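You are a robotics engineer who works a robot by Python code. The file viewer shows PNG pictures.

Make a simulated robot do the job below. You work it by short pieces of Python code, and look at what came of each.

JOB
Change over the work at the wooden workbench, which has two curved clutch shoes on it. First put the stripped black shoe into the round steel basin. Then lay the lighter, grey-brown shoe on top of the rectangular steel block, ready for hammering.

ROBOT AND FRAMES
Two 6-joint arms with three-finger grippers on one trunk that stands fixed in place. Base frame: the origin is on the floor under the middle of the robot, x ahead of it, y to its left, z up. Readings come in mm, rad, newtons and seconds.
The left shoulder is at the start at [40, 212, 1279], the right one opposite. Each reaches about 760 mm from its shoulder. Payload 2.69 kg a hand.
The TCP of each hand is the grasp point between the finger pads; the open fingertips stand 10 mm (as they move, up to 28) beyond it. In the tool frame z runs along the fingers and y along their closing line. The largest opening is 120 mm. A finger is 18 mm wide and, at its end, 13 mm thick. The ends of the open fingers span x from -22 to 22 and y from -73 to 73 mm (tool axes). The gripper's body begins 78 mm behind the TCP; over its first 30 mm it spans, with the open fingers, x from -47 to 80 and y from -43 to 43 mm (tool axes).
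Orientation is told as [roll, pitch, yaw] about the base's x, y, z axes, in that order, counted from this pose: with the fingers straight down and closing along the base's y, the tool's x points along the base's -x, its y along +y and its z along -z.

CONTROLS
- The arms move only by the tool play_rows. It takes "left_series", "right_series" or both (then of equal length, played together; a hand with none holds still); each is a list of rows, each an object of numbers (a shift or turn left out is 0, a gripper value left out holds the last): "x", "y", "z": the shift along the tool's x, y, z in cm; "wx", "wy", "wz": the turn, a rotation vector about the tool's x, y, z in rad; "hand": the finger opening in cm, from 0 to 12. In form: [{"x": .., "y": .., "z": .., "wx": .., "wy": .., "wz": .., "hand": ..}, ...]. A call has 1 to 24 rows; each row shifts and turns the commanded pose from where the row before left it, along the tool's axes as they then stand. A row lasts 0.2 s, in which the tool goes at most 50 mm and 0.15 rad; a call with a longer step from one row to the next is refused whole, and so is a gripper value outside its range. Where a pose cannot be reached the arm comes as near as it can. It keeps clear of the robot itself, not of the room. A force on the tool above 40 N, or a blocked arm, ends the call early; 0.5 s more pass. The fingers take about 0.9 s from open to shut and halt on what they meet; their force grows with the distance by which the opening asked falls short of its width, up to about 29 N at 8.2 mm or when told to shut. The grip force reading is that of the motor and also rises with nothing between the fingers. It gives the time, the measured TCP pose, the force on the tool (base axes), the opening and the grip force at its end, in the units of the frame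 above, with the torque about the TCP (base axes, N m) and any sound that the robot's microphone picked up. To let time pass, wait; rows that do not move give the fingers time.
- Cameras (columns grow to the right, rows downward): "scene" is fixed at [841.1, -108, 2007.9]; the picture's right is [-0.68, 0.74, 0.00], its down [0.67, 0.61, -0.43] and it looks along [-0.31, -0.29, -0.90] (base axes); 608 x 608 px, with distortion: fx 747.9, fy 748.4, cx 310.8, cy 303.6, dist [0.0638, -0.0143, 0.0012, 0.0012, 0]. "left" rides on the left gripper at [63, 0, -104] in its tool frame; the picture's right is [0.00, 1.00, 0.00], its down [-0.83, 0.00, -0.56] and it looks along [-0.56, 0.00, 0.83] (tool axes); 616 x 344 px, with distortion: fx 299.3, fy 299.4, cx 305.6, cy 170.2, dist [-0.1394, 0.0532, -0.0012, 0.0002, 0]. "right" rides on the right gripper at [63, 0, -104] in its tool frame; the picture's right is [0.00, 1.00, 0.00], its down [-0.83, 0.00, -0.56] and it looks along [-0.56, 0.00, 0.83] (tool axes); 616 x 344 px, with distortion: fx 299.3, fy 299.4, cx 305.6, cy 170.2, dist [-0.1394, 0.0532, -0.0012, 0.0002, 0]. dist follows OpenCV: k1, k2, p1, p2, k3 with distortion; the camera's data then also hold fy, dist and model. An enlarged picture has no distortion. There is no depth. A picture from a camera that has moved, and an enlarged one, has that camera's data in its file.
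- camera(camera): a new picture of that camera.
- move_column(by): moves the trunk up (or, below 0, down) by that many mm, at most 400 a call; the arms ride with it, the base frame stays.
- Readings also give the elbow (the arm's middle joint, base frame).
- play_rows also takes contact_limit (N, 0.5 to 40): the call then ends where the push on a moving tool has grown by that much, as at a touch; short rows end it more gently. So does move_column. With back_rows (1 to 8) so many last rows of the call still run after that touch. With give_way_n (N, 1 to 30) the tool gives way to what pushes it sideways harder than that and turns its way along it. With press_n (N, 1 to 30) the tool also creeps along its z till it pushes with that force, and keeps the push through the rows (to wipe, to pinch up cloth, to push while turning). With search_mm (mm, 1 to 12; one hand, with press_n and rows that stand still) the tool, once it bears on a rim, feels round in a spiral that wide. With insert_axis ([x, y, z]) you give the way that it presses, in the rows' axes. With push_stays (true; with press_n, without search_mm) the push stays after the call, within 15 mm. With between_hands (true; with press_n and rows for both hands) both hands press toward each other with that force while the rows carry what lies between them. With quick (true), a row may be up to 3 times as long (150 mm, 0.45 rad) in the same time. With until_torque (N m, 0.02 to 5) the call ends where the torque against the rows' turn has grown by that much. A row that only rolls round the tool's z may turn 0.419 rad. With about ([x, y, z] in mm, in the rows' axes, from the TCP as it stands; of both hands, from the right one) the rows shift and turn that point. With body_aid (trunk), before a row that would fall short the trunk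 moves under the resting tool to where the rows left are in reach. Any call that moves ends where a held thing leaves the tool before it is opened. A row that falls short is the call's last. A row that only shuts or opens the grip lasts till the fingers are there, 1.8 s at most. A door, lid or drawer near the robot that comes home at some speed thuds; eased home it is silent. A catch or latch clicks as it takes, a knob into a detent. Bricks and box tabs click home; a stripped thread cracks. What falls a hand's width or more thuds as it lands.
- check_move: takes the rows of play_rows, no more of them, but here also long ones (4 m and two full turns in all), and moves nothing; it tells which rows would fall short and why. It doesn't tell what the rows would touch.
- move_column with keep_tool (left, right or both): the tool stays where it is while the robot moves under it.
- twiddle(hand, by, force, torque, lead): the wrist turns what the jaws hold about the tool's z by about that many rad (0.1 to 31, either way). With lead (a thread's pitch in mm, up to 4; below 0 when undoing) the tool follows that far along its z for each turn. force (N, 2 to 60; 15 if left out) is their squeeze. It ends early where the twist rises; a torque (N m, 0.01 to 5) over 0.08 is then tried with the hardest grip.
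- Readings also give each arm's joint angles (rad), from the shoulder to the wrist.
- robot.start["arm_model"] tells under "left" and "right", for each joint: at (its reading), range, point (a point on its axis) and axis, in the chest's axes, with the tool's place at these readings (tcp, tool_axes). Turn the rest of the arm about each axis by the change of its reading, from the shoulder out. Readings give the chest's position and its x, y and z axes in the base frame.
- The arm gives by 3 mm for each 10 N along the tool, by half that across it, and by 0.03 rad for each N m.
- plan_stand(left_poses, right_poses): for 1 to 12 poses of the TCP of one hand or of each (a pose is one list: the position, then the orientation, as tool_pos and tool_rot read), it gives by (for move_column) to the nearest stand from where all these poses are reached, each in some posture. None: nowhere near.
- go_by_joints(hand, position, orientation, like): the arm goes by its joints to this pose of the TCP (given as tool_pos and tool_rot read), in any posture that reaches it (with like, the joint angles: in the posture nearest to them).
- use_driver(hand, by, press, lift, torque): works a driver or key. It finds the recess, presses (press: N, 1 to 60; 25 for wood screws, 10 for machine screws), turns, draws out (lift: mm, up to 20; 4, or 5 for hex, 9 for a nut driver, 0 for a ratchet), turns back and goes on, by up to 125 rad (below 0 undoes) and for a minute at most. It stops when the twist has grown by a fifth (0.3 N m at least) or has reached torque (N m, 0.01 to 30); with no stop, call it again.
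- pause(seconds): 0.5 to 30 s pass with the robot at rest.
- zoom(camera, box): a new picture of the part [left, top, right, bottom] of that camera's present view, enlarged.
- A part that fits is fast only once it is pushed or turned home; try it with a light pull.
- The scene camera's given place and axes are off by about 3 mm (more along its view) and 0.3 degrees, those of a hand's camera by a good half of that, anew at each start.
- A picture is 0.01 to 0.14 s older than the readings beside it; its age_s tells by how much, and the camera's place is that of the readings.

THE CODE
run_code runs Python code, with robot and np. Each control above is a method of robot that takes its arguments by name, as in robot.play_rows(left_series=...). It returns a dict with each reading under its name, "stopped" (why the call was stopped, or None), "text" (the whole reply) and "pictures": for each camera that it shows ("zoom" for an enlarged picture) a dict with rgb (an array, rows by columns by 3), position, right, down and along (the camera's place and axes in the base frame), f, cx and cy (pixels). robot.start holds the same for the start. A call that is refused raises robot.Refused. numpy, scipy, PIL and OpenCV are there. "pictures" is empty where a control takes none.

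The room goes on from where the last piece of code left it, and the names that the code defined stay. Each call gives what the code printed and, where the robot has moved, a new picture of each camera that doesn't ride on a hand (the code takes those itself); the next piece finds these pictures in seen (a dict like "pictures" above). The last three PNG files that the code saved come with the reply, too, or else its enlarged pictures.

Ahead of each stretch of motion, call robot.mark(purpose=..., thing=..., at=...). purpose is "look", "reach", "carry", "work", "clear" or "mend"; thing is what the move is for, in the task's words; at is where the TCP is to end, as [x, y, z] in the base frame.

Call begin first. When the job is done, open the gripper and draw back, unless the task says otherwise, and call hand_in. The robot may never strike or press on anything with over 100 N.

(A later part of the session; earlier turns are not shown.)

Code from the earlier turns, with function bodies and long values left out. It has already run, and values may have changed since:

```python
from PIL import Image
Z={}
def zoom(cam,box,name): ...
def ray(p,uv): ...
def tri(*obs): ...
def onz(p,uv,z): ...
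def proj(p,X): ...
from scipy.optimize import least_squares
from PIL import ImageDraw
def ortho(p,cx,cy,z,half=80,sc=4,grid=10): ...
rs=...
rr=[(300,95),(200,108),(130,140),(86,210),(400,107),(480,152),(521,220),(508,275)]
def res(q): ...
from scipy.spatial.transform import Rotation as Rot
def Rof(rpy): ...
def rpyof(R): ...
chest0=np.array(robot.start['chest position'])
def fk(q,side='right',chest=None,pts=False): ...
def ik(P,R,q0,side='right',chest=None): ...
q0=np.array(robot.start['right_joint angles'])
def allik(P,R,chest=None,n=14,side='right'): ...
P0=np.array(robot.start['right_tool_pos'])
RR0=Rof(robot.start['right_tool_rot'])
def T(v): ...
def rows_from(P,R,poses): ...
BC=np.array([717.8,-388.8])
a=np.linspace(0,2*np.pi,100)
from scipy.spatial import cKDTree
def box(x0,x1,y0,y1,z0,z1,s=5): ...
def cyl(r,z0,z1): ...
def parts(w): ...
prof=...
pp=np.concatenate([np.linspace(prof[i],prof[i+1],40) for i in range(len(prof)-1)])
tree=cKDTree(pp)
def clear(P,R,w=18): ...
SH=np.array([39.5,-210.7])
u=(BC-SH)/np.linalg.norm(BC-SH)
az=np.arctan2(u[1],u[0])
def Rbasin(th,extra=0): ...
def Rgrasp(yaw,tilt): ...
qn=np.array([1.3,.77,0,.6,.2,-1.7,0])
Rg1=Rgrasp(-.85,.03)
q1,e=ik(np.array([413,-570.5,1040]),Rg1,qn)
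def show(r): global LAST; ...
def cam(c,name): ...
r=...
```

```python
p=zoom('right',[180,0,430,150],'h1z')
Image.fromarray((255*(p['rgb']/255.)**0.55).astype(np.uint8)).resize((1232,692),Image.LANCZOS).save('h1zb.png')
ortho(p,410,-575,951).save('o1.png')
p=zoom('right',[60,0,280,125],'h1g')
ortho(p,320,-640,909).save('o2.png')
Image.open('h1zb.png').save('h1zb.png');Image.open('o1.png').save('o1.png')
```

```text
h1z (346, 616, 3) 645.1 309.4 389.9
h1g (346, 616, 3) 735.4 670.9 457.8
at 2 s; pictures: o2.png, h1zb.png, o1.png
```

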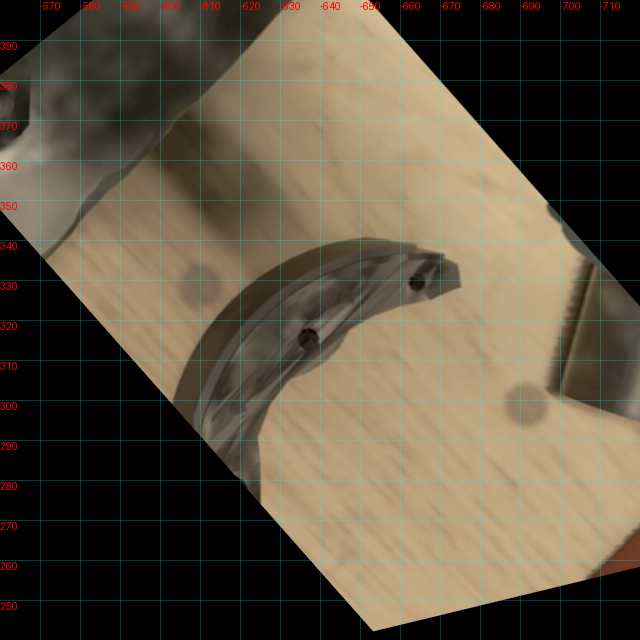

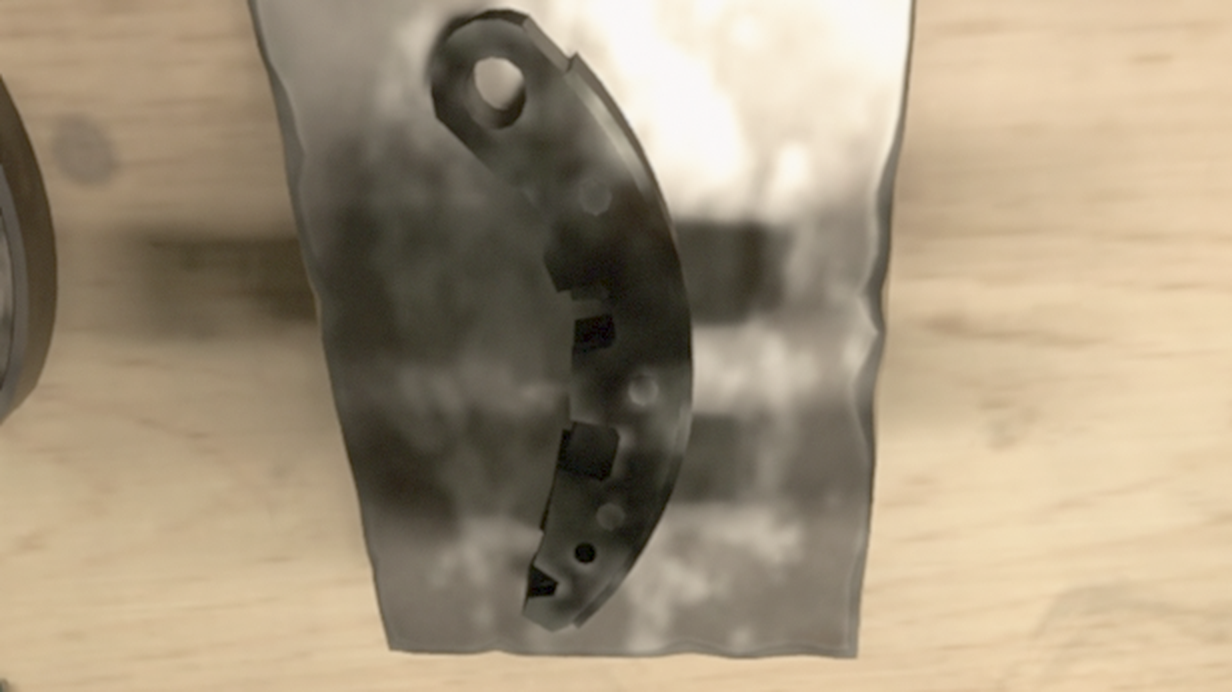

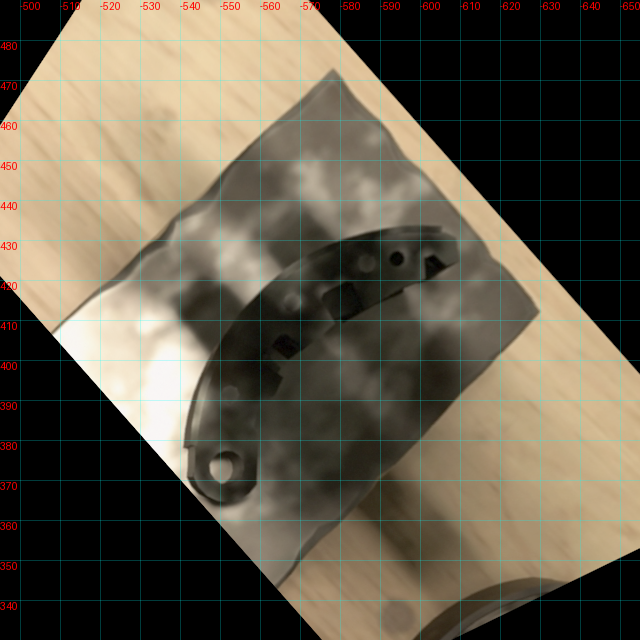

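```python
def fromortho(p,cx,cy,z,px,half=80,sc=4): return tuple(proj(p,[cx+half-px[1]/sc,cy+half-px[0]/sc,z])[0])
g=lambda px:fromortho(Z['h1g'],320,-640,909,px)
h=lambda a,b:((a-.5)/2,(b-.5)/2)
OBS={
'b_eye':[('s2',(434,198)),('r2',(266,159)),('h1z',h(497,92))],
'b_hole':[('s2',(156,235)),('h1z',h(585,553))],
'b_r2':[('s2',(267,268)),('h1z',h(641,390))],
'b_r1':[('s2',(380,244)),('h1z',h(595,197))],
'b_r3':[('s2',(183,249)),('h1z',h(610,516))],
'c_far1':[('s2',(46,142)),('h1z',h(390,651))],
'c_far2':[('s2',(20,460)),('h1z',h(857,658)),('r2',(266,343))],
'c_near1':[('s2',(523,116)),('r2',(240,52))],
'c_near2':[('s2',(563,451)),('r2',(429,186))],
'c_bot':[('s2',(562,529)),('r2',(449,145))],
'knot1':[('s1',(327,414)),('r1',(358,242)),('h1z',h(85,150))],
'knot2':[('s1',(128,89)),('r1',(66,146)),('h1g',g((526,403)))],
'g_mid':[('s1',(285,283)),('r1',(264,228)),('h1g',g((308,338)))],
'g_hole':[('s1',(143,252)),('r1',(196,269)),('h1g',g((417,283)))],
'g_eye':[('s1',(477,221)),('r1',(285,107))],
}
def corr(p,e):
    A=np.array([p['right'],p['down'],p['along']]).T
    B=A@Rot.from_rotvec(e[3:]).as_matrix()
    q=dict(p);q['position']=p['position']+A@e[:3];q['right'],q['down'],q['along']=B.T
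    return q
def bundle(OBS,verbose=True):
    global ES,EH,PT
    names=list(OBS);X0=np.array([tri(*[(Z[n],uv) for n,uv in OBS[k]])[0] for k in names])
    def res(x):
        es,eh=x[:6],x[6:12];X=x[12:].reshape(-1,3)
        out=list(es/np.r_[2,2,4,[.004]*3])+list(eh/np.r_[1.1,1.1,2,[.0025]*3])
        C={}
        for k,Xk in zip(names,X):
            for n,uv in OBS[k]:
                if n not in C: C[n]=corr(Z[n],es if n[0] in 'sg' else eh)
                out+=list((proj(C[n],Xk)[0]-uv)/(1.8 if n[0]=='s' else 1.0))
        return np.array(out)
    s=least_squares(res,np.r_[np.zeros(12),X0.ravel()],x_scale=np.r_[[1]*3,[.001]*3,[1]*3,[.001]*3,np.ones(X0.size)],loss='soft_l1')
    sd=np.sqrt(np.diag(np.linalg.inv(s.jac.T@s.jac)))
    ES,EH=s.x[:6],s.x[6:12];PT=dict(zip(names,s.x[12:].reshape(-1,3)))
    print('scene',ES[:3],np.degrees(ES[3:]),'hand',EH[:3],np.degrees(EH[3:]),'rms',np.sqrt((s.fun**2).mean()),np.abs(s.fun).max())
    if verbose:
        for i,k in enumerate(names): print(k,PT[k],sd[12+3*i:15+3*i])
bundle(OBS)
```

```text
scene [ 0.16 -1.36  3.56] [0.06 0.23 0.08] hand [1.12 0.66 1.48] [ 0.    0.04 -0.11] rms 0.38388786195363506 1.0389431525581787
b_eye [ 374.85 -550.18  960.11] [0.91 0.83 2.33]
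b_hole [ 424.5  -590.72  959.58] [0.98 0.94 2.31]
b_r2 [ 413.87 -566.11  959.68] [0.97 0.91 2.31]
b_r1 [ 392.13 -551.15  960.1 ] [0.95 0.89 2.34]
b_r3 [ 423.22 -583.42  960.04] [0.98 0.93 2.3 ]
c_far1 [ 416.35 -635.41  941.09] [0.97 1.03 2.42]
c_far2 [ 480.27 -581.11  940.25] [1.08 0.99 2.37]
c_near1 [ 336.63 -557.92  942.44] [0.87 0.83 2.39]
c_near2 [ 396.09 -491.72  941.53] [0.98 0.93 2.43]
c_bot [ 395.45 -491.65  902.65] [1.   0.94 2.54]
knot1 [ 329.36 -612.21  902.92] [0.83 0.8  2.44]
knot2 [ 299.47 -695.89  902.72] [0.8  0.88 2.39]
g_mid [ 319.82 -632.15  918.85] [0.81 0.78 2.38]
g_hole [ 333.18 -658.24  918.65] [0.83 0.84 2.42]
g_eye [ 283.08 -613.83  918.94] [0.79 0.8  2.42]
at 2 s; pictures: none, as the robot has not moved
```

```python
H=corr(Z['h1z'],EH)
a_=onz(H,h(571,385),960);b_=onz(H,h(691,385),960);print(a_,b_,(a_+b_)/2,np.linalg.norm(a_-b_))
t1=onz(H,h(573,349),960);t2=onz(H,h(570,420),960);print(t1,t2,np.arctan2(*(t2-t1)[[1,0]]))
arc=np.array([onz(H,h(*u_),960)[:2] for u_ in [(580,75),(645,185),(680,280),(691,385),(678,470),(640,555),(585,620)]])
f=least_squares(lambda q:np.linalg.norm(arc-q[:2],axis=1)-q[2],[380,-600,54]);print(f.x,f.fun)
n_=((a_+b_)/2)[:2]-f.x[:2];print('yaw',np.arctan2(n_[1],n_[0])-np.pi/2)
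def fitbasin():
    S3=corr(Z['s3'],ES);R3=corr(Z['r3'],EH)
    def res(q):
        c=q[:2];z=q[2];R=q[3]
        return [np.linalg.norm(onz(S3,u,z)[:2]-c)-R for u in rs]+[np.linalg.norm(onz(R3,u,z)[:2]-c)-R for u in rr]
    f=least_squares(res,[650,-380,1020,170]);print(f.x,f.fun);return f.x
fitbasin()
```

```text
[ 405.87 -572.17  960.  ] [ 418.64 -560.82  960.  ] [ 412.26 -566.49  960.  ] 17.086895288751283
[ 402.79 -568.11  960.  ] [ 409.07 -576.15  960.  ] -0.9079046483124376
[ 376.63 -597.32   55.55] [ 0.28 -0.4  -0.12  0.11  0.19  0.09 -0.16]
yaw -0.8574970012401921
[ 712.87 -386.67 1016.69  171.52] [ 2.3  -2.72  1.54  0.33 -0.53  1.6  -1.44 -0.47  0.86  3.05  1.49 -0.85
 -0.61  1.16 -1.23 -0.39  0.94 -1.57  1.29 -1.74 -1.75 -1.26]
at 2 s; pictures: none, as the robot has not moved
```

```python
from scipy.spatial.transform import Slerp
def cur(): return np.array(LAST['right_tool_pos']),Rof(LAST['right_tool_rot'])
def ease(t): return t*t*(3-2*t)
def slerp(Ra,Rb,s): return Ra@Rot.from_rotvec(s*Rot.from_matrix(Ra.T@Rb).as_rotvec()).as_matrix()
P,R=cur()
G1=np.array([412.0,-566.2,974.5]);Rg1=Rgrasp(-.86,.02)
n=6
poses=[(P+(G1-P)*ease(k/n),slerp(R,Rg1,ease(k/n)),max(4.6,12-1.9*k)) for k in range(1,n+1)]
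r=robot.play_rows(right_series=rows_from(P,R,poses));show(r)
cam('right','h2')
zoom('scene',[225,170,335,280],'s5')
```

```text
stopped None
t 4.0
right_tool_pos [413.3, -567.3, 975.2]
right_tool_rot [-0.003, -0.025, -0.861]
right_contact_force [0.5, -0.9, 0.2]
right_torque [-0.02, -0.01, 0.0]
right_grip_width 45.9
right_gripper_force 0.0
right_joint angles [0.878, 0.803, 0.0, 0.754, 0.478, -1.752, 0.293]
chest position [-0.3, 1.1, 1277.9]
left_tool_pos [553.9, 210.9, 994.7]
>> right joints allow a turn about the tool's z of: [2.618, -3.142]
s5 (608, 608, 3) 4136.2 474.1 737.9
at 4 s; pictures: scene, h2.png, s5.png
```

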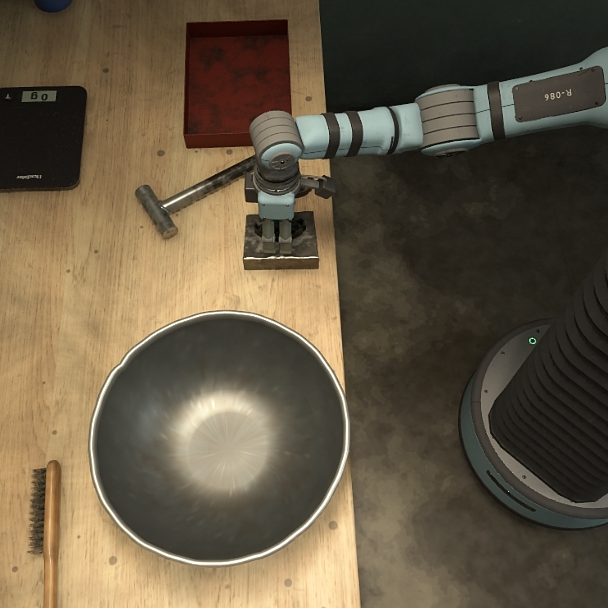

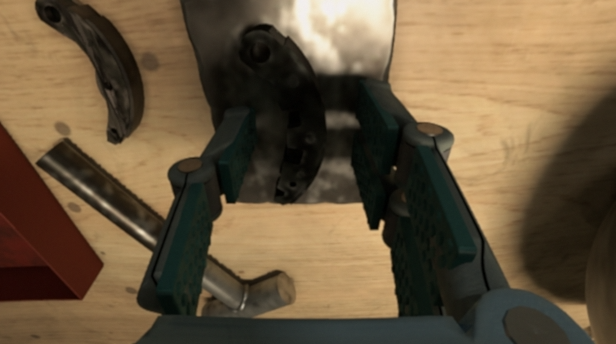

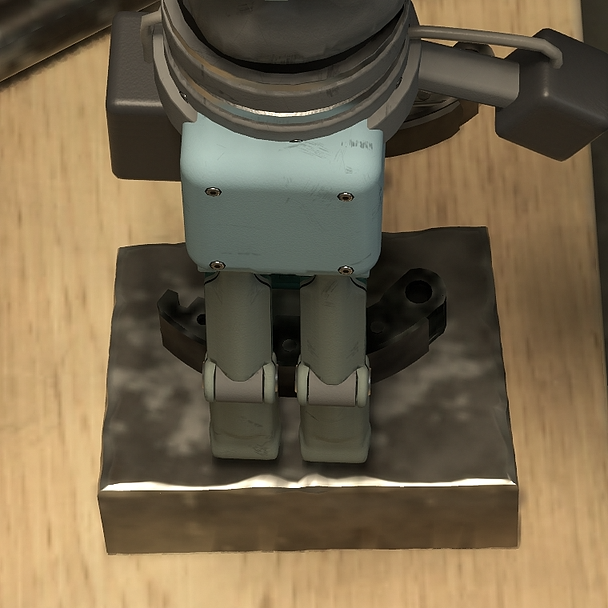

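```python
def zb(cam_,box_,name,gam=.55):
    p=robot.zoom(camera=cam_,box=box_)['pictures']['zoom'];Z[name]=p
    hh,ww=p['rgb'].shape[:2]
    Image.fromarray((255*(p['rgb']/255.)**gam).astype(np.uint8)).resize((2*ww,2*hh),Image.LANCZOS).save(name+'.png');return p
zb('right',[200,15,420,220],'h2z',.45)
zb('right',[10,0,230,160],'h2g')
```

```text
at 4 s; pictures: h2z.png, h2g.png
```

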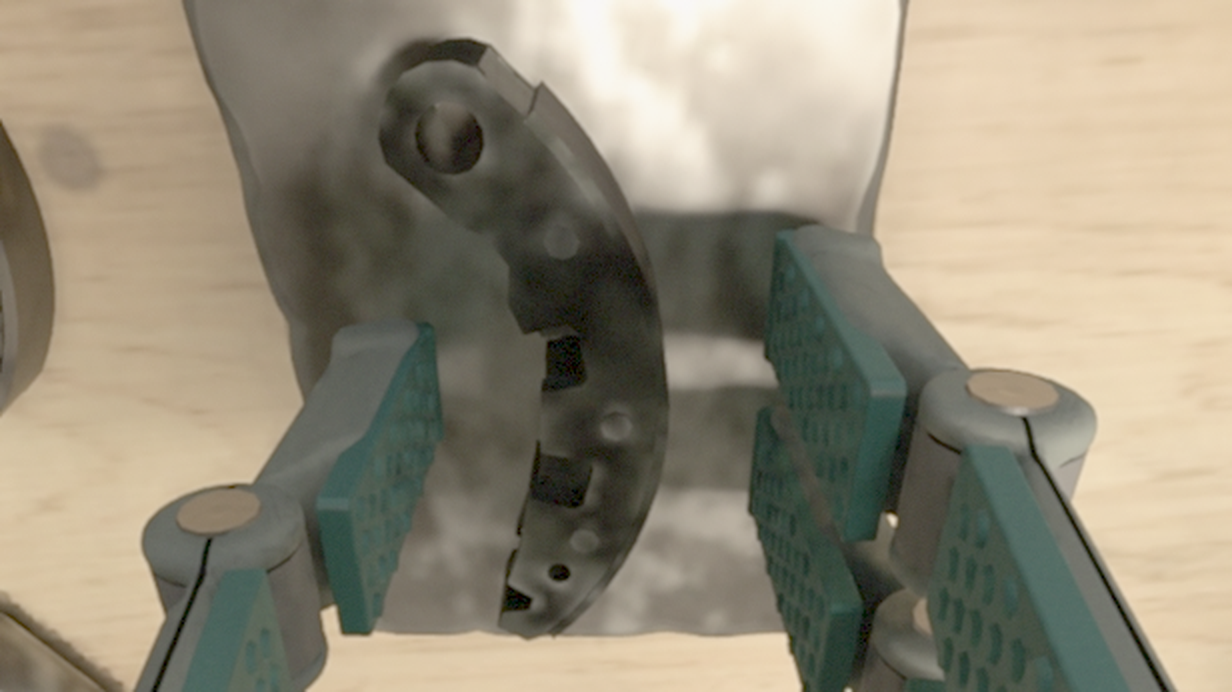

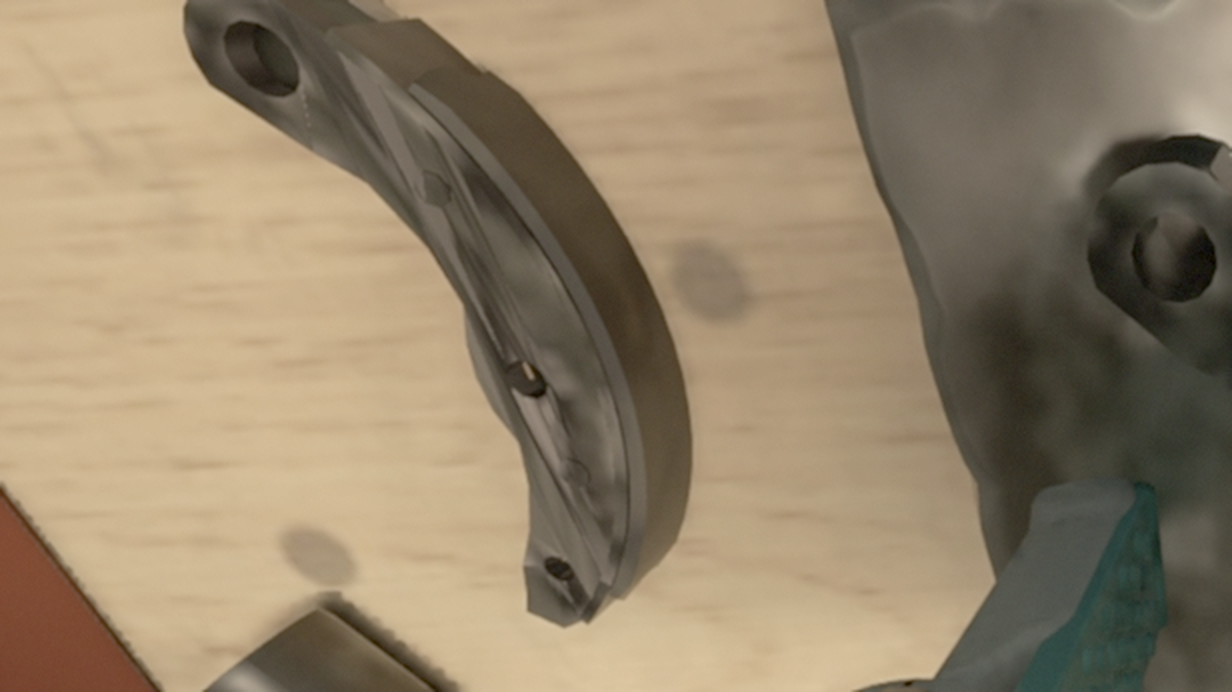

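```python
for k,n,uv in [('b_eye','h2z',(449,137)),('b_r1','h2z',(561,241)),('b_r2','h2z',(616,427)),('b_r3','h2z',(584,542)),('b_hole','h2z',(559,573)),('knot1','h2z',(72,158)),
 ('g_eye','h2g',(262,58)),('g_mid','h2g',(525,379)),('g_hole','h2g',(559,569)),('knot2','h2g',(318,557))]:
    OBS[k].append((n,h(*uv)))
bundle(OBS)
P,R=cur();H=corr(Z['h2z'],EH)
for uv,y in [((430,324),-23),((441,435),-23),((779,233),23),((765,354),23),((758,410),23),((750,505),23)]:
    o,d=ray(H,h(*uv));o=R.T@(o-P);d=R.T@d;X=o+d*(y-o[1])/d[1];print(X,P+R@X)
for k in PT:
    if k[0]=='b': print(k,R.T@(PT[k]-P))
fitbasin()
```

```text
scene [ 0.91 -4.21  8.56] [-0.02  0.18  0.26] hand [ 1.02 -0.3  -0.26] [-0.42  0.06  0.19] rms 0.7368679519010666 2.9538479772417063
b_eye [ 374.97 -549.42  962.25] [0.95 0.97 1.91]
b_hole [ 424.38 -590.    961.85] [1.06 1.01 1.84]
b_r2 [ 413.97 -565.3   962.11] [1.04 1.01 1.86]
b_r1 [ 392.18 -550.49  961.88] [0.99 0.99 1.91]
b_r3 [ 423.14 -582.69  962.41] [1.06 1.01 1.86]
c_far1 [ 416.09 -634.76  942.9 ] [1.02 1.07 2.01]
c_far2 [ 480.01 -580.66  942.96] [1.19 1.11 1.95]
c_near1 [ 337.12 -557.24  944.14] [0.93 0.92 1.95]
c_near2 [ 396.71 -491.29  944.11] [1.11 1.05 2.  ]
c_bot [ 396.23 -491.1   905.6 ] [1.14 1.09 2.09]
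knot1 [ 329.91 -611.33  904.52] [0.88 0.88 1.94]
knot2 [ 299.63 -694.65  904.37] [0.86 0.89 1.85]
g_mid [ 320.1  -631.15  920.4 ] [0.85 0.83 1.83]
g_hole [ 333.47 -657.3   920.1 ] [0.88 0.88 1.86]
g_eye [ 283.68 -613.11  919.51] [0.82 0.8  1.77]
[ 13.37 -23.    19.42] [ 387.41 -572.55  955.52]
[ -3.48 -23.    19.23] [ 398.39 -585.33  956.13]
[25.19 23.   21.29] [ 414.63 -533.66  953.22]
[ 7.99 23.   22.02] [ 425.85 -546.72  952.91]
[-1.18 23.   22.82] [ 431.84 -553.69  952.35]
[-16.58  23.    21.08] [ 441.84 -565.32  954.47]
b_eye [ 38.85 -17.38  12.03]
b_hole [-24.1   -6.35  13.98]
b_r2 [ 1.41  1.85 13.05]
b_r1 [26.84 -5.02 12.66]
b_r3 [-17.77  -2.53  13.25]
[ 711.7  -387.27 1021.21  170.41] [ 1.85 -3.03  1.28  0.15 -0.69  1.39 -1.68 -0.74  0.58  2.77  1.2  -1.18
 -1.04  0.7  -0.97  0.22  1.69 -0.48  1.08 -2.24 -1.52  0.65]
at 4 s; pictures: none, as the robot has not moved
```

```python
r=robot.play_rows(right_series=[dict(hand=0.0)]);show(r)
cam('right','h3')
zb('right',[200,15,420,220],'h3z',.45)
```

```text
stopped None
t 4.8
right_tool_pos [413.3, -566.9, 975.5]
right_tool_rot [-0.003, -0.025, -0.859]
right_contact_force [0.2, 0.0, 0.3]
right_torque [-0.05, 0.02, 0.03]
right_grip_width 19.1
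right_gripper_force 29.3
right_joint angles [0.874, 0.803, 0.0, 0.761, 0.48, -1.756, 0.295]
chest position [-0.2, 1.0, 1277.9]
left_tool_pos [554.0, 210.7, 994.6]
>> right joints allow a turn about the tool's z of: [2.618, -3.142]
at 5 s; pictures: scene, h3.png, h3z.png
```

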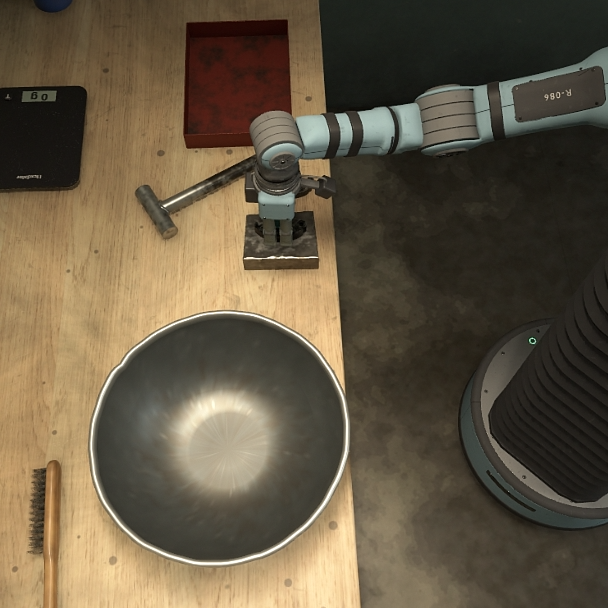

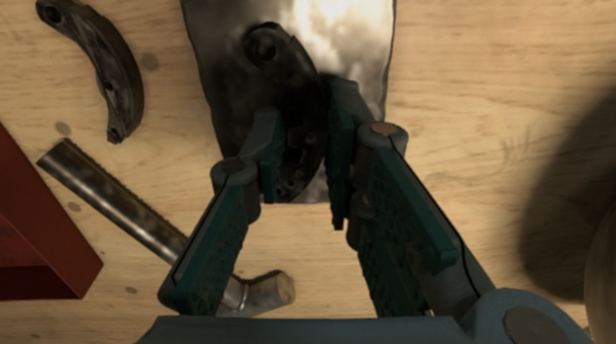

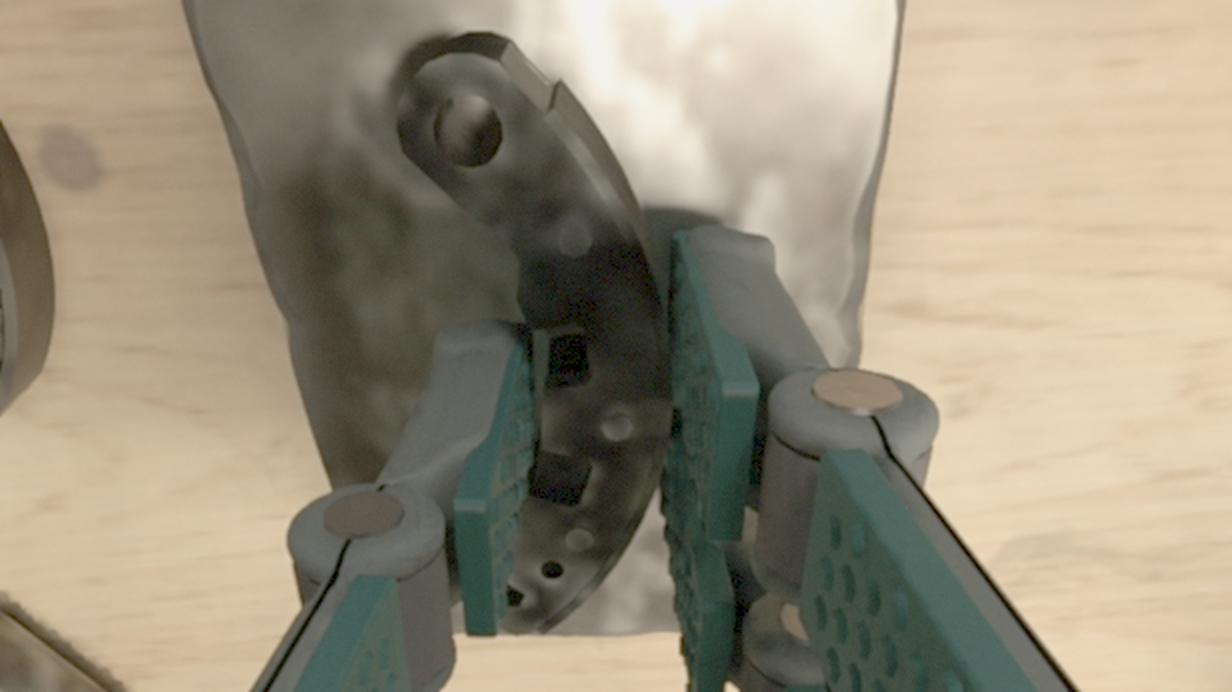

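```python
from scipy.interpolate import PchipInterpolator as PC, CubicSpline
BC=np.array([712.2,-387.0])
prof=np.array([(0,907),(59,907),(79,911),(98,920),(117,934),(131,948),(146,970),(156,992),(164,1013),(166,1022),(171,1025),(176,1021)])
pp=np.concatenate([np.linspace(prof[i],prof[i+1],40) for i in range(len(prof)-1)]);tree=cKDTree(pp)
def parts(w):
    h=w/2
    return dict(body=box(-28,28,-43,43,-132,-78),aux=box(-47,-28,-15,15,-128,-85),cam=box(28,90,-15,15,-135,-95),
      flange=cyl(38,-220,-130),
      fing=np.r_[box(-9,9,-h-13,-h,-20,28),box(-22,22,h,h+13,-20,28),box(-9,9,-h-20,-h,-30,-10),box(-9,9,-40,-20,-78,-50),box(-22,22,20,40,-78,-50)],
      shoe=np.r_[box(-20,20,-10,9,13,31),box(-36,-20,-17,0,13,31),box(25,46,-23,0,13,31)])
u=(BC-SH)/np.linalg.norm(BC-SH);az=np.arctan2(u[1],u[0]);print(u,az,np.linalg.norm(BC-SH))
for dw in [518,522]:
  for thd in [28,31,34,37]:
    R=Rbasin(np.radians(thd))
    for zw in np.arange(1180,1080,-1.):
        P=np.r_[SH+u*dw,zw]+220.4*R[:,2];c=clear(P,R,19)
        if min(c['body'],c['cam'],c['flange'],c['aux'])<7 or min(c['fing'],c['shoe'])<3: break
    s=P+22*R[:,2]
    print(dw,thd,zw,P,'shoe r,z',round(np.linalg.norm(s[:2]-BC)),round(s[2]),c)
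def polar(a,dw,zw,th,yr):
    v=np.array([np.cos(a),np.sin(a)])
    R=Rot.from_rotvec(np.array([v[1],-v[0],0])*th).as_matrix()@Rof([0,0,a+yr])
    return np.r_[SH+v*dw,zw]+220.4*R[:,2],R
def topolar(P,R):
    W=P-220.4*R[:,2];d=W[:2]-SH;a=np.arctan2(d[1],d[0]);v=d/np.linalg.norm(d)
    th=np.arctan2(R[:2,2]@v,-R[2,2]);Rr=Rot.from_rotvec(-np.array([v[1],-v[0],0])*th).as_matrix()@R
    return np.array([a,np.linalg.norm(d),W[2],th,rpyof(Rr)[2]-a])
P,R=cur();s0=topolar(P,R);print(s0)
def seg(t,a,b): return ease(np.clip((t-a)/(b-a),0,1))
n=18;poses=[];TH=np.radians(34)
for k in range(1,n+1):
    t=k/n
    poses.append(polar(s0[0]+(az-s0[0])*seg(t,.1,.92),s0[1]+(521-s0[1])*seg(t,0,.4),s0[2]+(1292-s0[2])*seg(t,0,.4)+(1205-1292)*seg(t,.45,1),s0[3]+(TH-s0[3])*seg(t,.15,.95),s0[4]+(-np.pi/2-s0[4])*seg(t,.12,.95)))
def report(poses,w=19):
    P,R=cur();q=np.array(LAST['right_joint angles']);ch=np.array(LAST['chest position'])
    rows=rows_from(P,R,poses)
    for ps,row in zip(poses,rows):
        q,e=ik(np.array(ps[0]),ps[1],q,chest=ch)
        if len(ps)>2 and ps[2] is not None: w=max(19,ps[2]*10)
        c=clear(ps[0],ps[1],w);k=min(c,key=c.get)
        print(np.round(ps[0]),q,round(e,1),k,c[k],'step',round(10*np.linalg.norm([row['x'],row['y'],row['z']])),round(np.linalg.norm([row['wx'],row['wy'],row['wz']]),3))
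    print(robot.check_move(right_series=rows)['text']);return rows
rows=report(poses)
```

```text
[ 0.97 -0.25] -0.2563136734490614 695.4185646069567
518 28 1153.0 [ 640.67 -368.25  958.4 ] shoe r,z 64 939 {'body': 6.4, 'aux': 29.3, 'cam': 14.6, 'flange': 30.5, 'fing': 10.0, 'shoe': 2.8}
518 31 1142.0 [ 650.38 -370.8   953.08] shoe r,z 53 934 {'body': 6.9, 'aux': 30.1, 'cam': 12.4, 'flange': 21.4, 'fing': 8.3, 'shoe': 2.1}
518 34 1133.0 [ 659.8  -373.27  950.28] shoe r,z 42 932 {'body': 7.6, 'aux': 30.9, 'cam': 13.6, 'flange': 16.6, 'fing': 7.5, 'shoe': 2.0}
518 37 1125.0 [ 668.88 -375.65  948.98] shoe r,z 32 931 {'body': 8.2, 'aux': 31.5, 'cam': 14.8, 'flange': 14.9, 'fing': 6.1, 'shoe': 2.3}
522 28 1151.0 [ 644.54 -369.27  956.4 ] shoe r,z 60 937 {'body': 9.1, 'aux': 31.8, 'cam': 14.8, 'flange': 29.1, 'fing': 9.9, 'shoe': 2.4}
522 31 1141.0 [ 654.25 -371.81  952.08] shoe r,z 49 933 {'body': 10.1, 'aux': 32.9, 'cam': 14.9, 'flange': 22.2, 'fing': 8.1, 'shoe': 2.6}
522 34 1133.0 [ 663.67 -374.28  950.28] shoe r,z 38 932 {'body': 10.9, 'aux': 34.1, 'cam': 16.5, 'flange': 18.9, 'fing': 7.5, 'shoe': 2.6}
522 37 1125.0 [ 672.75 -376.66  948.98] shoe r,z 28 931 {'body': 11.1, 'aux': 34.5, 'cam': 17.4, 'flange': 18.1, 'fing': 6.1, 'shoe': 2.9}
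[  -0.76  510.92 1195.83    0.02   -0.1 ]
[ 415. -566.  981.] [ 0.91  0.8   0.    0.73  0.46 -1.76  0.28] 0.0 fing 129.5 step 5 0.005
[ 416. -567.  994.] [ 0.94  0.81  0.    0.74  0.45 -1.79  0.28] 0.0 fing 130.7 step 13 0.0
[ 420. -565. 1012.] [ 0.99  0.8   0.    0.74  0.42 -1.83  0.28] 0.0 fing 130.3 step 19 0.004
[ 431. -560. 1032.] [ 1.06  0.78  0.    0.73  0.37 -1.86  0.3 ] 0.0 fing 128.4 step 23 0.03
[ 448. -553. 1051.] [ 1.13  0.74  0.    0.71  0.3  -1.87  0.35] 0.0 fing 112.9 step 26 0.054
[ 468. -543. 1066.] [ 1.19  0.7   0.    0.68  0.25 -1.85  0.43] 0.0 fing 92.1 step 27 0.074
[ 491. -530. 1074.] [ 1.23  0.65  0.    0.67  0.21 -1.81  0.54] 0.0 fing 66.5 step 28 0.09
[ 516. -514. 1076.] [ 1.24  0.6   0.    0.67  0.18 -1.76  0.67] 0.0 fing 40.2 step 29 0.103
[ 541. -496. 1077.] [ 1.25  0.54  0.    0.67  0.16 -1.7   0.8 ] 0.0 shoe 22.6 step 31 0.111
[ 566. -475. 1074.] [ 1.24  0.49  0.    0.67  0.15 -1.63  0.95] 0.0 shoe 6.5 step 32 0.116
[ 590. -454. 1069.] [ 1.23  0.44  0.    0.67  0.13 -1.56  1.09] 0.0 shoe 17.0 step 32 0.116
[ 611. -433. 1062.] [ 1.21  0.39  0.    0.67  0.12 -1.48  1.22] 0.0 shoe 31.5 step 31 0.113
[ 629. -413. 1054.] [ 1.2   0.35  0.    0.66  0.11 -1.4   1.34] 0.0 shoe 54.2 step 28 0.104
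[ 644. -395. 1045.] [ 1.18  0.31  0.    0.65  0.1  -1.32  1.45] 0.0 fing 60.5 step 24 0.092
[ 654. -382. 1037.] [ 1.17  0.28  0.    0.63  0.09 -1.25  1.53] 0.0 fing 59.7 step 19 0.074
[ 661. -375. 1030.] [ 1.16  0.27  0.    0.6   0.09 -1.2   1.59] 0.0 body 58.4 step 12 0.051
[ 663. -374. 1025.] [ 1.16  0.26  0.    0.59  0.09 -1.17  1.61] 0.0 body 54.2 step 6 0.023
[ 663. -374. 1022.] [ 1.16  0.26  0.    0.58  0.09 -1.16  1.61] 0.0 body 52.3 step 2 0.0
every row is in reach
at 5 s; pictures: scene
```

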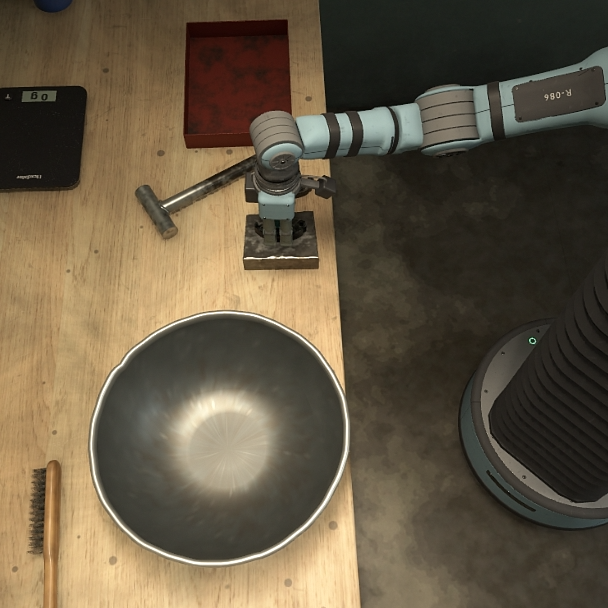

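```python
n=18;poses=[]
for k in range(1,n+1):
    t=k/n
    poses.append(polar(s0[0]+(az-s0[0])*seg(t,.1,.92),s0[1]+(521-s0[1])*seg(t,0,.4),s0[2]+(1314-s0[2])*seg(t,0,.45)+(1195-1314)*seg(t,.52,1),s0[3]+(TH-s0[3])*seg(t,.13,.92),s0[4]+(-np.pi/2-s0[4])*seg(t,.12,.95)))
rows=report(poses)
mc=min(min(clear(p_[0],p_[1],19).values()) for p_ in poses);print(mc)
assert mc>22
robot.mark(purpose='carry',thing='stripped black shoe',at=[663,-374,950])
r=robot.play_rows(right_series=rows);show(r)
cam('right','h4')
zoom('scene',[75,295,365,585],'s6')
print(topolar(*cur()),clear(*cur()))
```

```text
[ 415. -566.  980.] [ 0.91  0.8   0.    0.73  0.46 -1.76  0.28] 0.0 fing 129.5 step 5 0.005
[ 416. -567.  994.] [ 0.94  0.81  0.    0.74  0.45 -1.79  0.28] 0.0 fing 130.7 step 13 0.0
[ 421. -566. 1012.] [ 0.99  0.8   0.    0.74  0.42 -1.83  0.28] 0.0 fing 130.4 step 19 0.006
[ 433. -562. 1034.] [ 1.06  0.78  0.    0.73  0.36 -1.86  0.3 ] 0.0 fing 129.1 step 25 0.033
[ 450. -555. 1056.] [ 1.14  0.74  0.    0.71  0.3  -1.86  0.35] 0.0 fing 112.3 step 29 0.057
[ 471. -546. 1075.] [ 1.22  0.7   0.    0.68  0.23 -1.85  0.43] 0.0 fing 92.8 step 31 0.076
[ 495. -533. 1091.] [ 1.28  0.65  0.    0.66  0.18 -1.82  0.53] 0.0 fing 72.4 step 31 0.092
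[ 520. -517. 1099.] [ 1.3   0.59  0.    0.65  0.15 -1.77  0.65] 0.0 fing 55.9 step 31 0.104
[ 546. -498. 1102.] [ 1.31  0.54  0.    0.65  0.13 -1.71  0.79] 0.0 shoe 41.2 step 32 0.113
[ 571. -478. 1104.] [ 1.31  0.49  0.    0.65  0.12 -1.65  0.93] 0.0 shoe 34.6 step 33 0.117
[ 595. -456. 1100.] [ 1.3   0.44  0.    0.66  0.11 -1.58  1.08] 0.0 shoe 44.3 step 32 0.117
[ 615. -435. 1090.] [ 1.27  0.39  0.    0.67  0.1  -1.5   1.22] 0.0 shoe 50.6 step 32 0.113
[ 633. -414. 1075.] [ 1.23  0.35  0.    0.67  0.1  -1.42  1.34] 0.0 shoe 63.5 step 30 0.104
[ 647. -396. 1059.] [ 1.2   0.31  0.    0.66  0.09 -1.33  1.45] 0.0 fing 72.6 step 28 0.09
[ 657. -383. 1043.] [ 1.18  0.28  0.    0.63  0.09 -1.25  1.53] 0.0 fing 64.4 step 23 0.072
[ 662. -375. 1028.] [ 1.16  0.27  0.    0.6   0.09 -1.18  1.59] 0.0 body 56.7 step 18 0.048
[ 663. -374. 1017.] [ 1.15  0.26  0.    0.56  0.09 -1.14  1.61] 0.0 body 48.0 step 12 0.021
[ 663. -374. 1012.] [ 1.15  0.26  0.    0.55  0.09 -1.12  1.61] 0.0 body 44.9 step 4 0.0
every row is in reach
34.6
stopped None
t 8.9
right_tool_pos [661.1, -372.9, 1012.4]
right_tool_rot [0.592, 0.005, -1.828]
right_contact_force [0.4, -0.4, -1.3]
right_torque [0.04, 0.04, 0.0]
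right_grip_width 19.1
right_gripper_force 28.6
right_joint angles [1.138, 0.262, 0.0, 0.581, 0.093, -1.138, 1.611]
chest position [-0.1, 1.0, 1277.9]
left_tool_pos [554.1, 210.8, 994.6]
>> right joints allow a turn about the tool's z of: [1.396, -4.538]
s6 (608, 608, 3) 1574.2 493.8 20.1
[  -0.26  519.42 1195.29    0.59   -1.57] {'body': 43.8, 'aux': 68.3, 'cam': 62.3, 'flange': 75.4, 'fing': 48.2, 'shoe': 58.9}
at 9 s; pictures: scene, h4.png, s6.png
```

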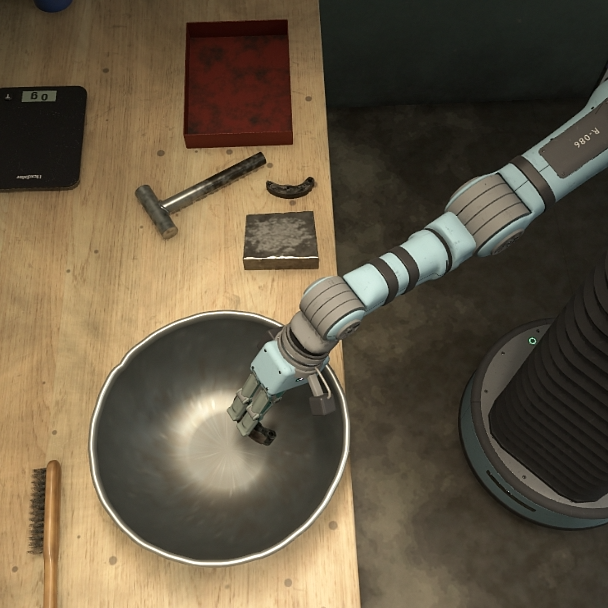

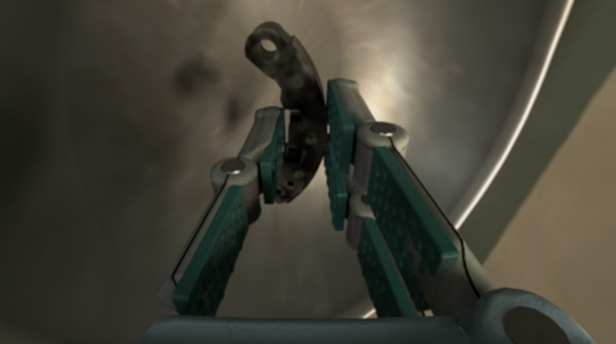

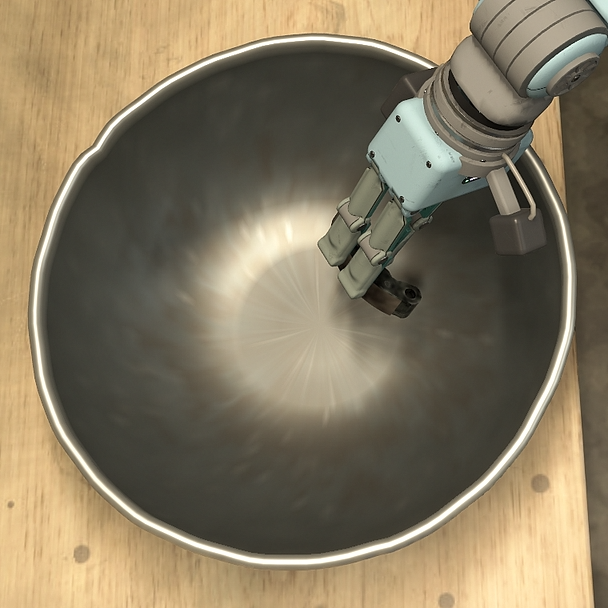

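```python
S3=corr(Z['s3'],ES);R3=corr(Z['r3'],EH);H4=corr(Z['h4'],EH)
rh=[(569,3),(545,64),(522,118),(497,168),(465,216),(372,314)]
def res(q):
    c=q[:2];z=q[2];R=q[3]
    return [np.linalg.norm(onz(C,u,z)[:2]-c)-R for C,L in [(S3,rs),(R3,rr),(H4,rh)] for u in L]
f=least_squares(res,[650,-380,1020,170]);print(f.x,f.fun)
P,R=cur()
for dz in [55,58,60,62,64]: print(dz,clear(P-[0,0,dz],R,19),clear(P-[0,0,dz],R,40)['fing'])
im=Image.fromarray((255*(Z['h4']['rgb']/255.)**.6).astype(np.uint8)).resize((1232,688),Image.LANCZOS);d=ImageDraw.Draw(im)
for rr_,zz,col in [(59,907,'red'),(0.5,907,'red'),(171,1020,'cyan')]:
    W=np.c_[BC[0]+rr_*np.cos(a),BC[1]+rr_*np.sin(a),np.full(100,zz)];W=W[(W-H4['position'])@H4['along']>60]
    for v in proj(H4,W)*2: d.ellipse([v[0]-2,v[1]-2,v[0]+2,v[1]+2],fill=col)
im.save('b.png')
```

```text
[ 711.13 -387.59 1021.33  170.32] [ 1.25 -3.5   1.    0.2  -0.39  1.95 -0.95  0.01  1.23  3.2   1.23 -1.42
 -1.58  0.09 -1.33 -0.23  1.22 -0.87  0.88 -2.22 -1.23  1.1  -0.08 -3.13
 -2.85  1.12  0.3   5.01]
55 {'body': 12.6, 'aux': 35.7, 'cam': 18.2, 'flange': 23.5, 'fing': 14.6, 'shoe': 9.3} 7.3
58 {'body': 11.1, 'aux': 34.2, 'cam': 16.6, 'flange': 21.0, 'fing': 11.6, 'shoe': 6.3} 4.4
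60 {'body': 10.0, 'aux': 33.1, 'cam': 15.8, 'flange': 19.2, 'fing': 9.6, 'shoe': 4.4} 2.4
62 {'body': 8.7, 'aux': 32.0, 'cam': 14.7, 'flange': 17.5, 'fing': 7.6, 'shoe': 2.4} 0.5
64 {'body': 7.8, 'aux': 30.9, 'cam': 13.8, 'flange': 15.8, 'fing': 5.6, 'shoe': 0.5} -1.5
at 9 s; pictures: b.png
```

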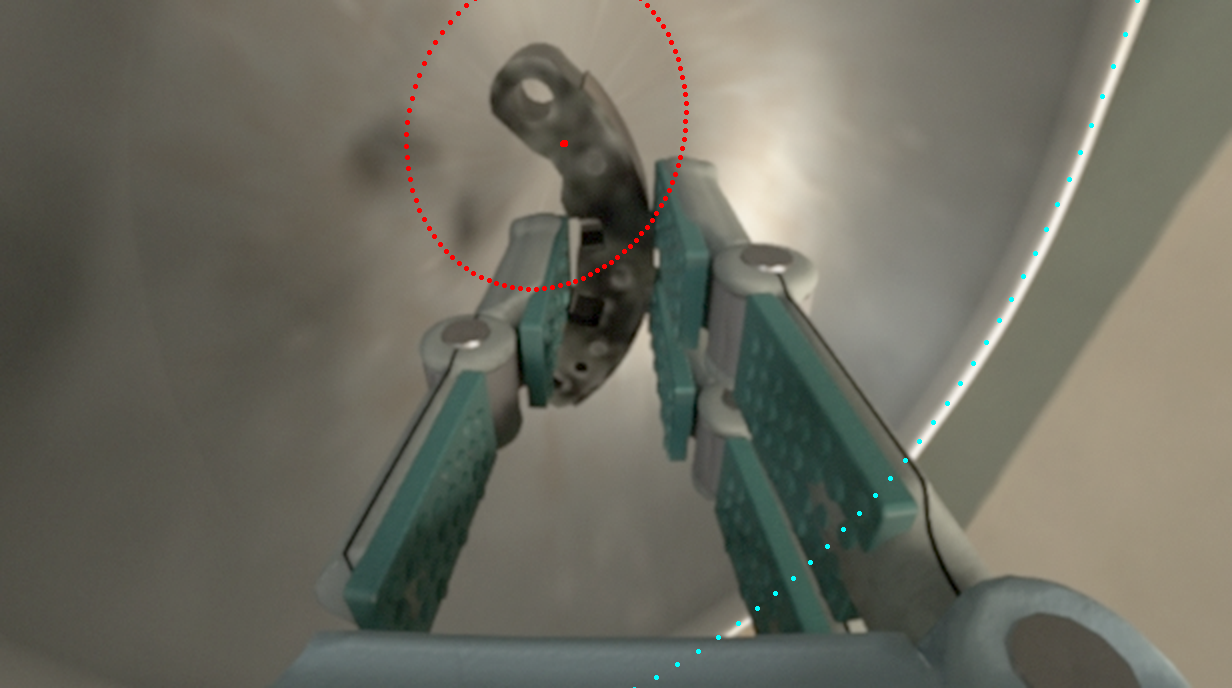

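```python
r=robot.move_column(by=-60,contact_limit=3);show(r)
cam('right','h5')
zoom('scene',[170,300,370,500],'s7')
zb('right',[150,0,450,230],'h5z',.55)
print(topolar(*cur()),clear(*cur()))
```

```text
stopped None
t 13.1
right_tool_pos [661.4, -373.8, 952.2]
right_tool_rot [0.592, 0.004, -1.825]
right_contact_force [-0.5, 0.3, -1.1]
right_torque [-0.03, 0.01, 0.01]
right_grip_width 19.1
right_gripper_force 29.2
right_joint angles [1.134, 0.262, 0.0, 0.583, 0.094, -1.138, 1.609]
chest position [1.2, 0.5, 1220.2]
left_tool_pos [552.9, 212.1, 933.4]
s7 (608, 608, 3) 2276.2 427.8 12.2
[  -0.26  519.95 1135.09    0.59   -1.57] {'body': 10.1, 'aux': 33.2, 'cam': 16.3, 'flange': 19.3, 'fing': 9.7, 'shoe': 4.3}
at 13 s; pictures: scene, h5.png, s7.png, h5z.png
```

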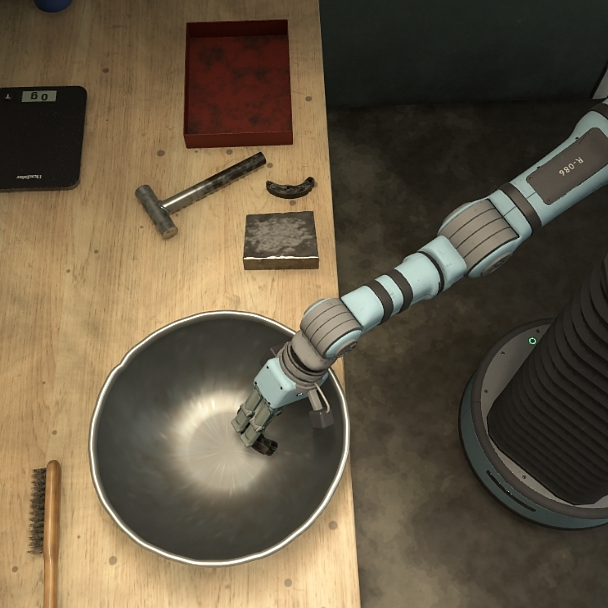

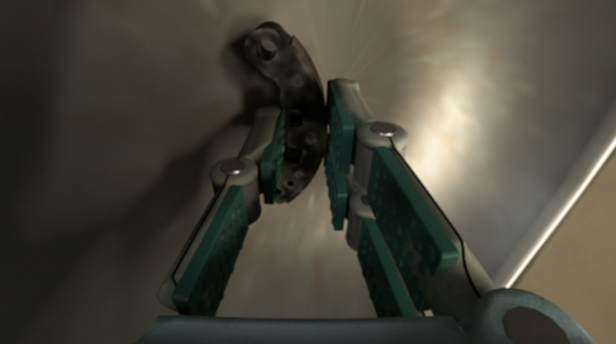

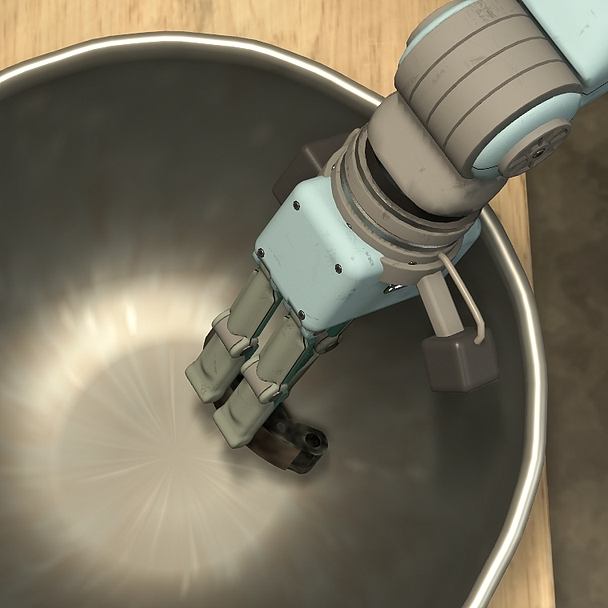

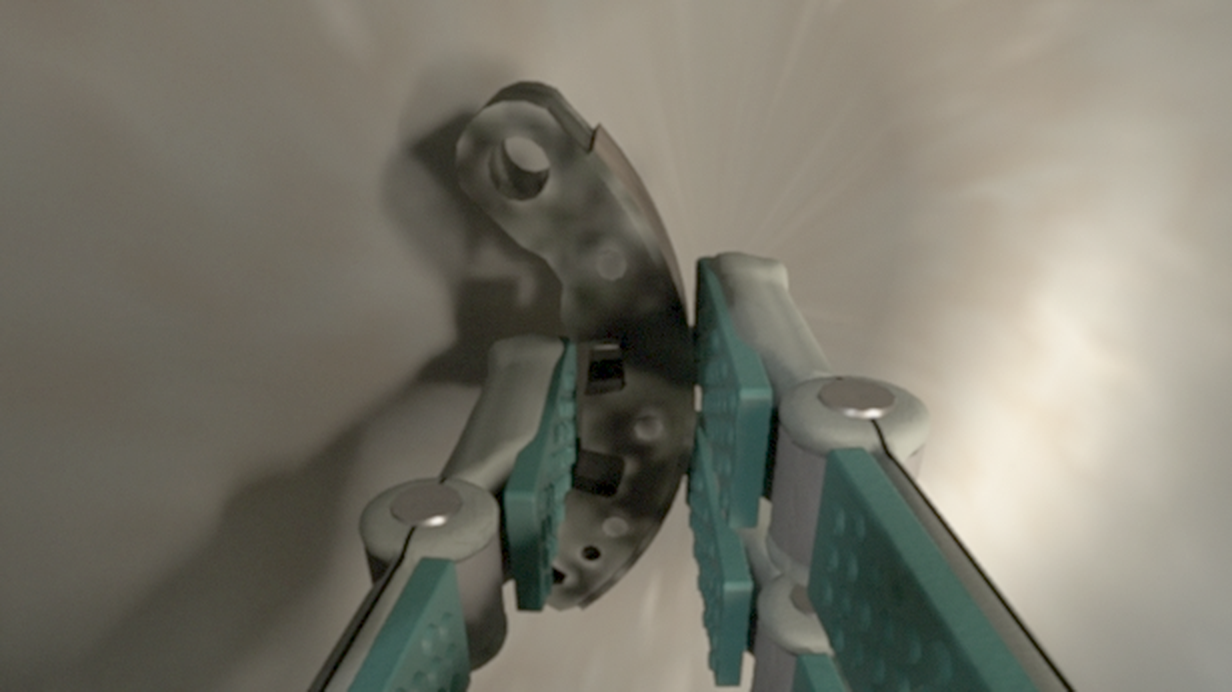

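```python
robot.mark(purpose='clear',thing='stripped black shoe',at=[600,-440,1085])
r=robot.play_rows(right_series=[dict(hand=2.4),dict(hand=3.7)]);show(r)
cam('right','h6')
zoom('scene',[170,300,370,500],'s8')
```

```text
stopped None
t 14.1
right_tool_pos [661.2, -373.3, 951.9]
right_tool_rot [0.592, 0.005, -1.827]
right_contact_force [-0.6, 0.7, 0.6]
right_torque [0.01, -0.04, -0.01]
right_grip_width 36.4
right_gripper_force 0.1
right_joint angles [1.133, 0.262, 0.0, 0.583, 0.093, -1.136, 1.611]
chest position [1.0, 0.6, 1220.3]
left_tool_pos [552.3, 211.8, 933.3]
>> right joints allow a turn about the tool's z of: [1.396, -4.538]
s8 (608, 608, 3) 2276.2 427.8 12.2
at 14 s; pictures: scene, h6.png, s8.png
```

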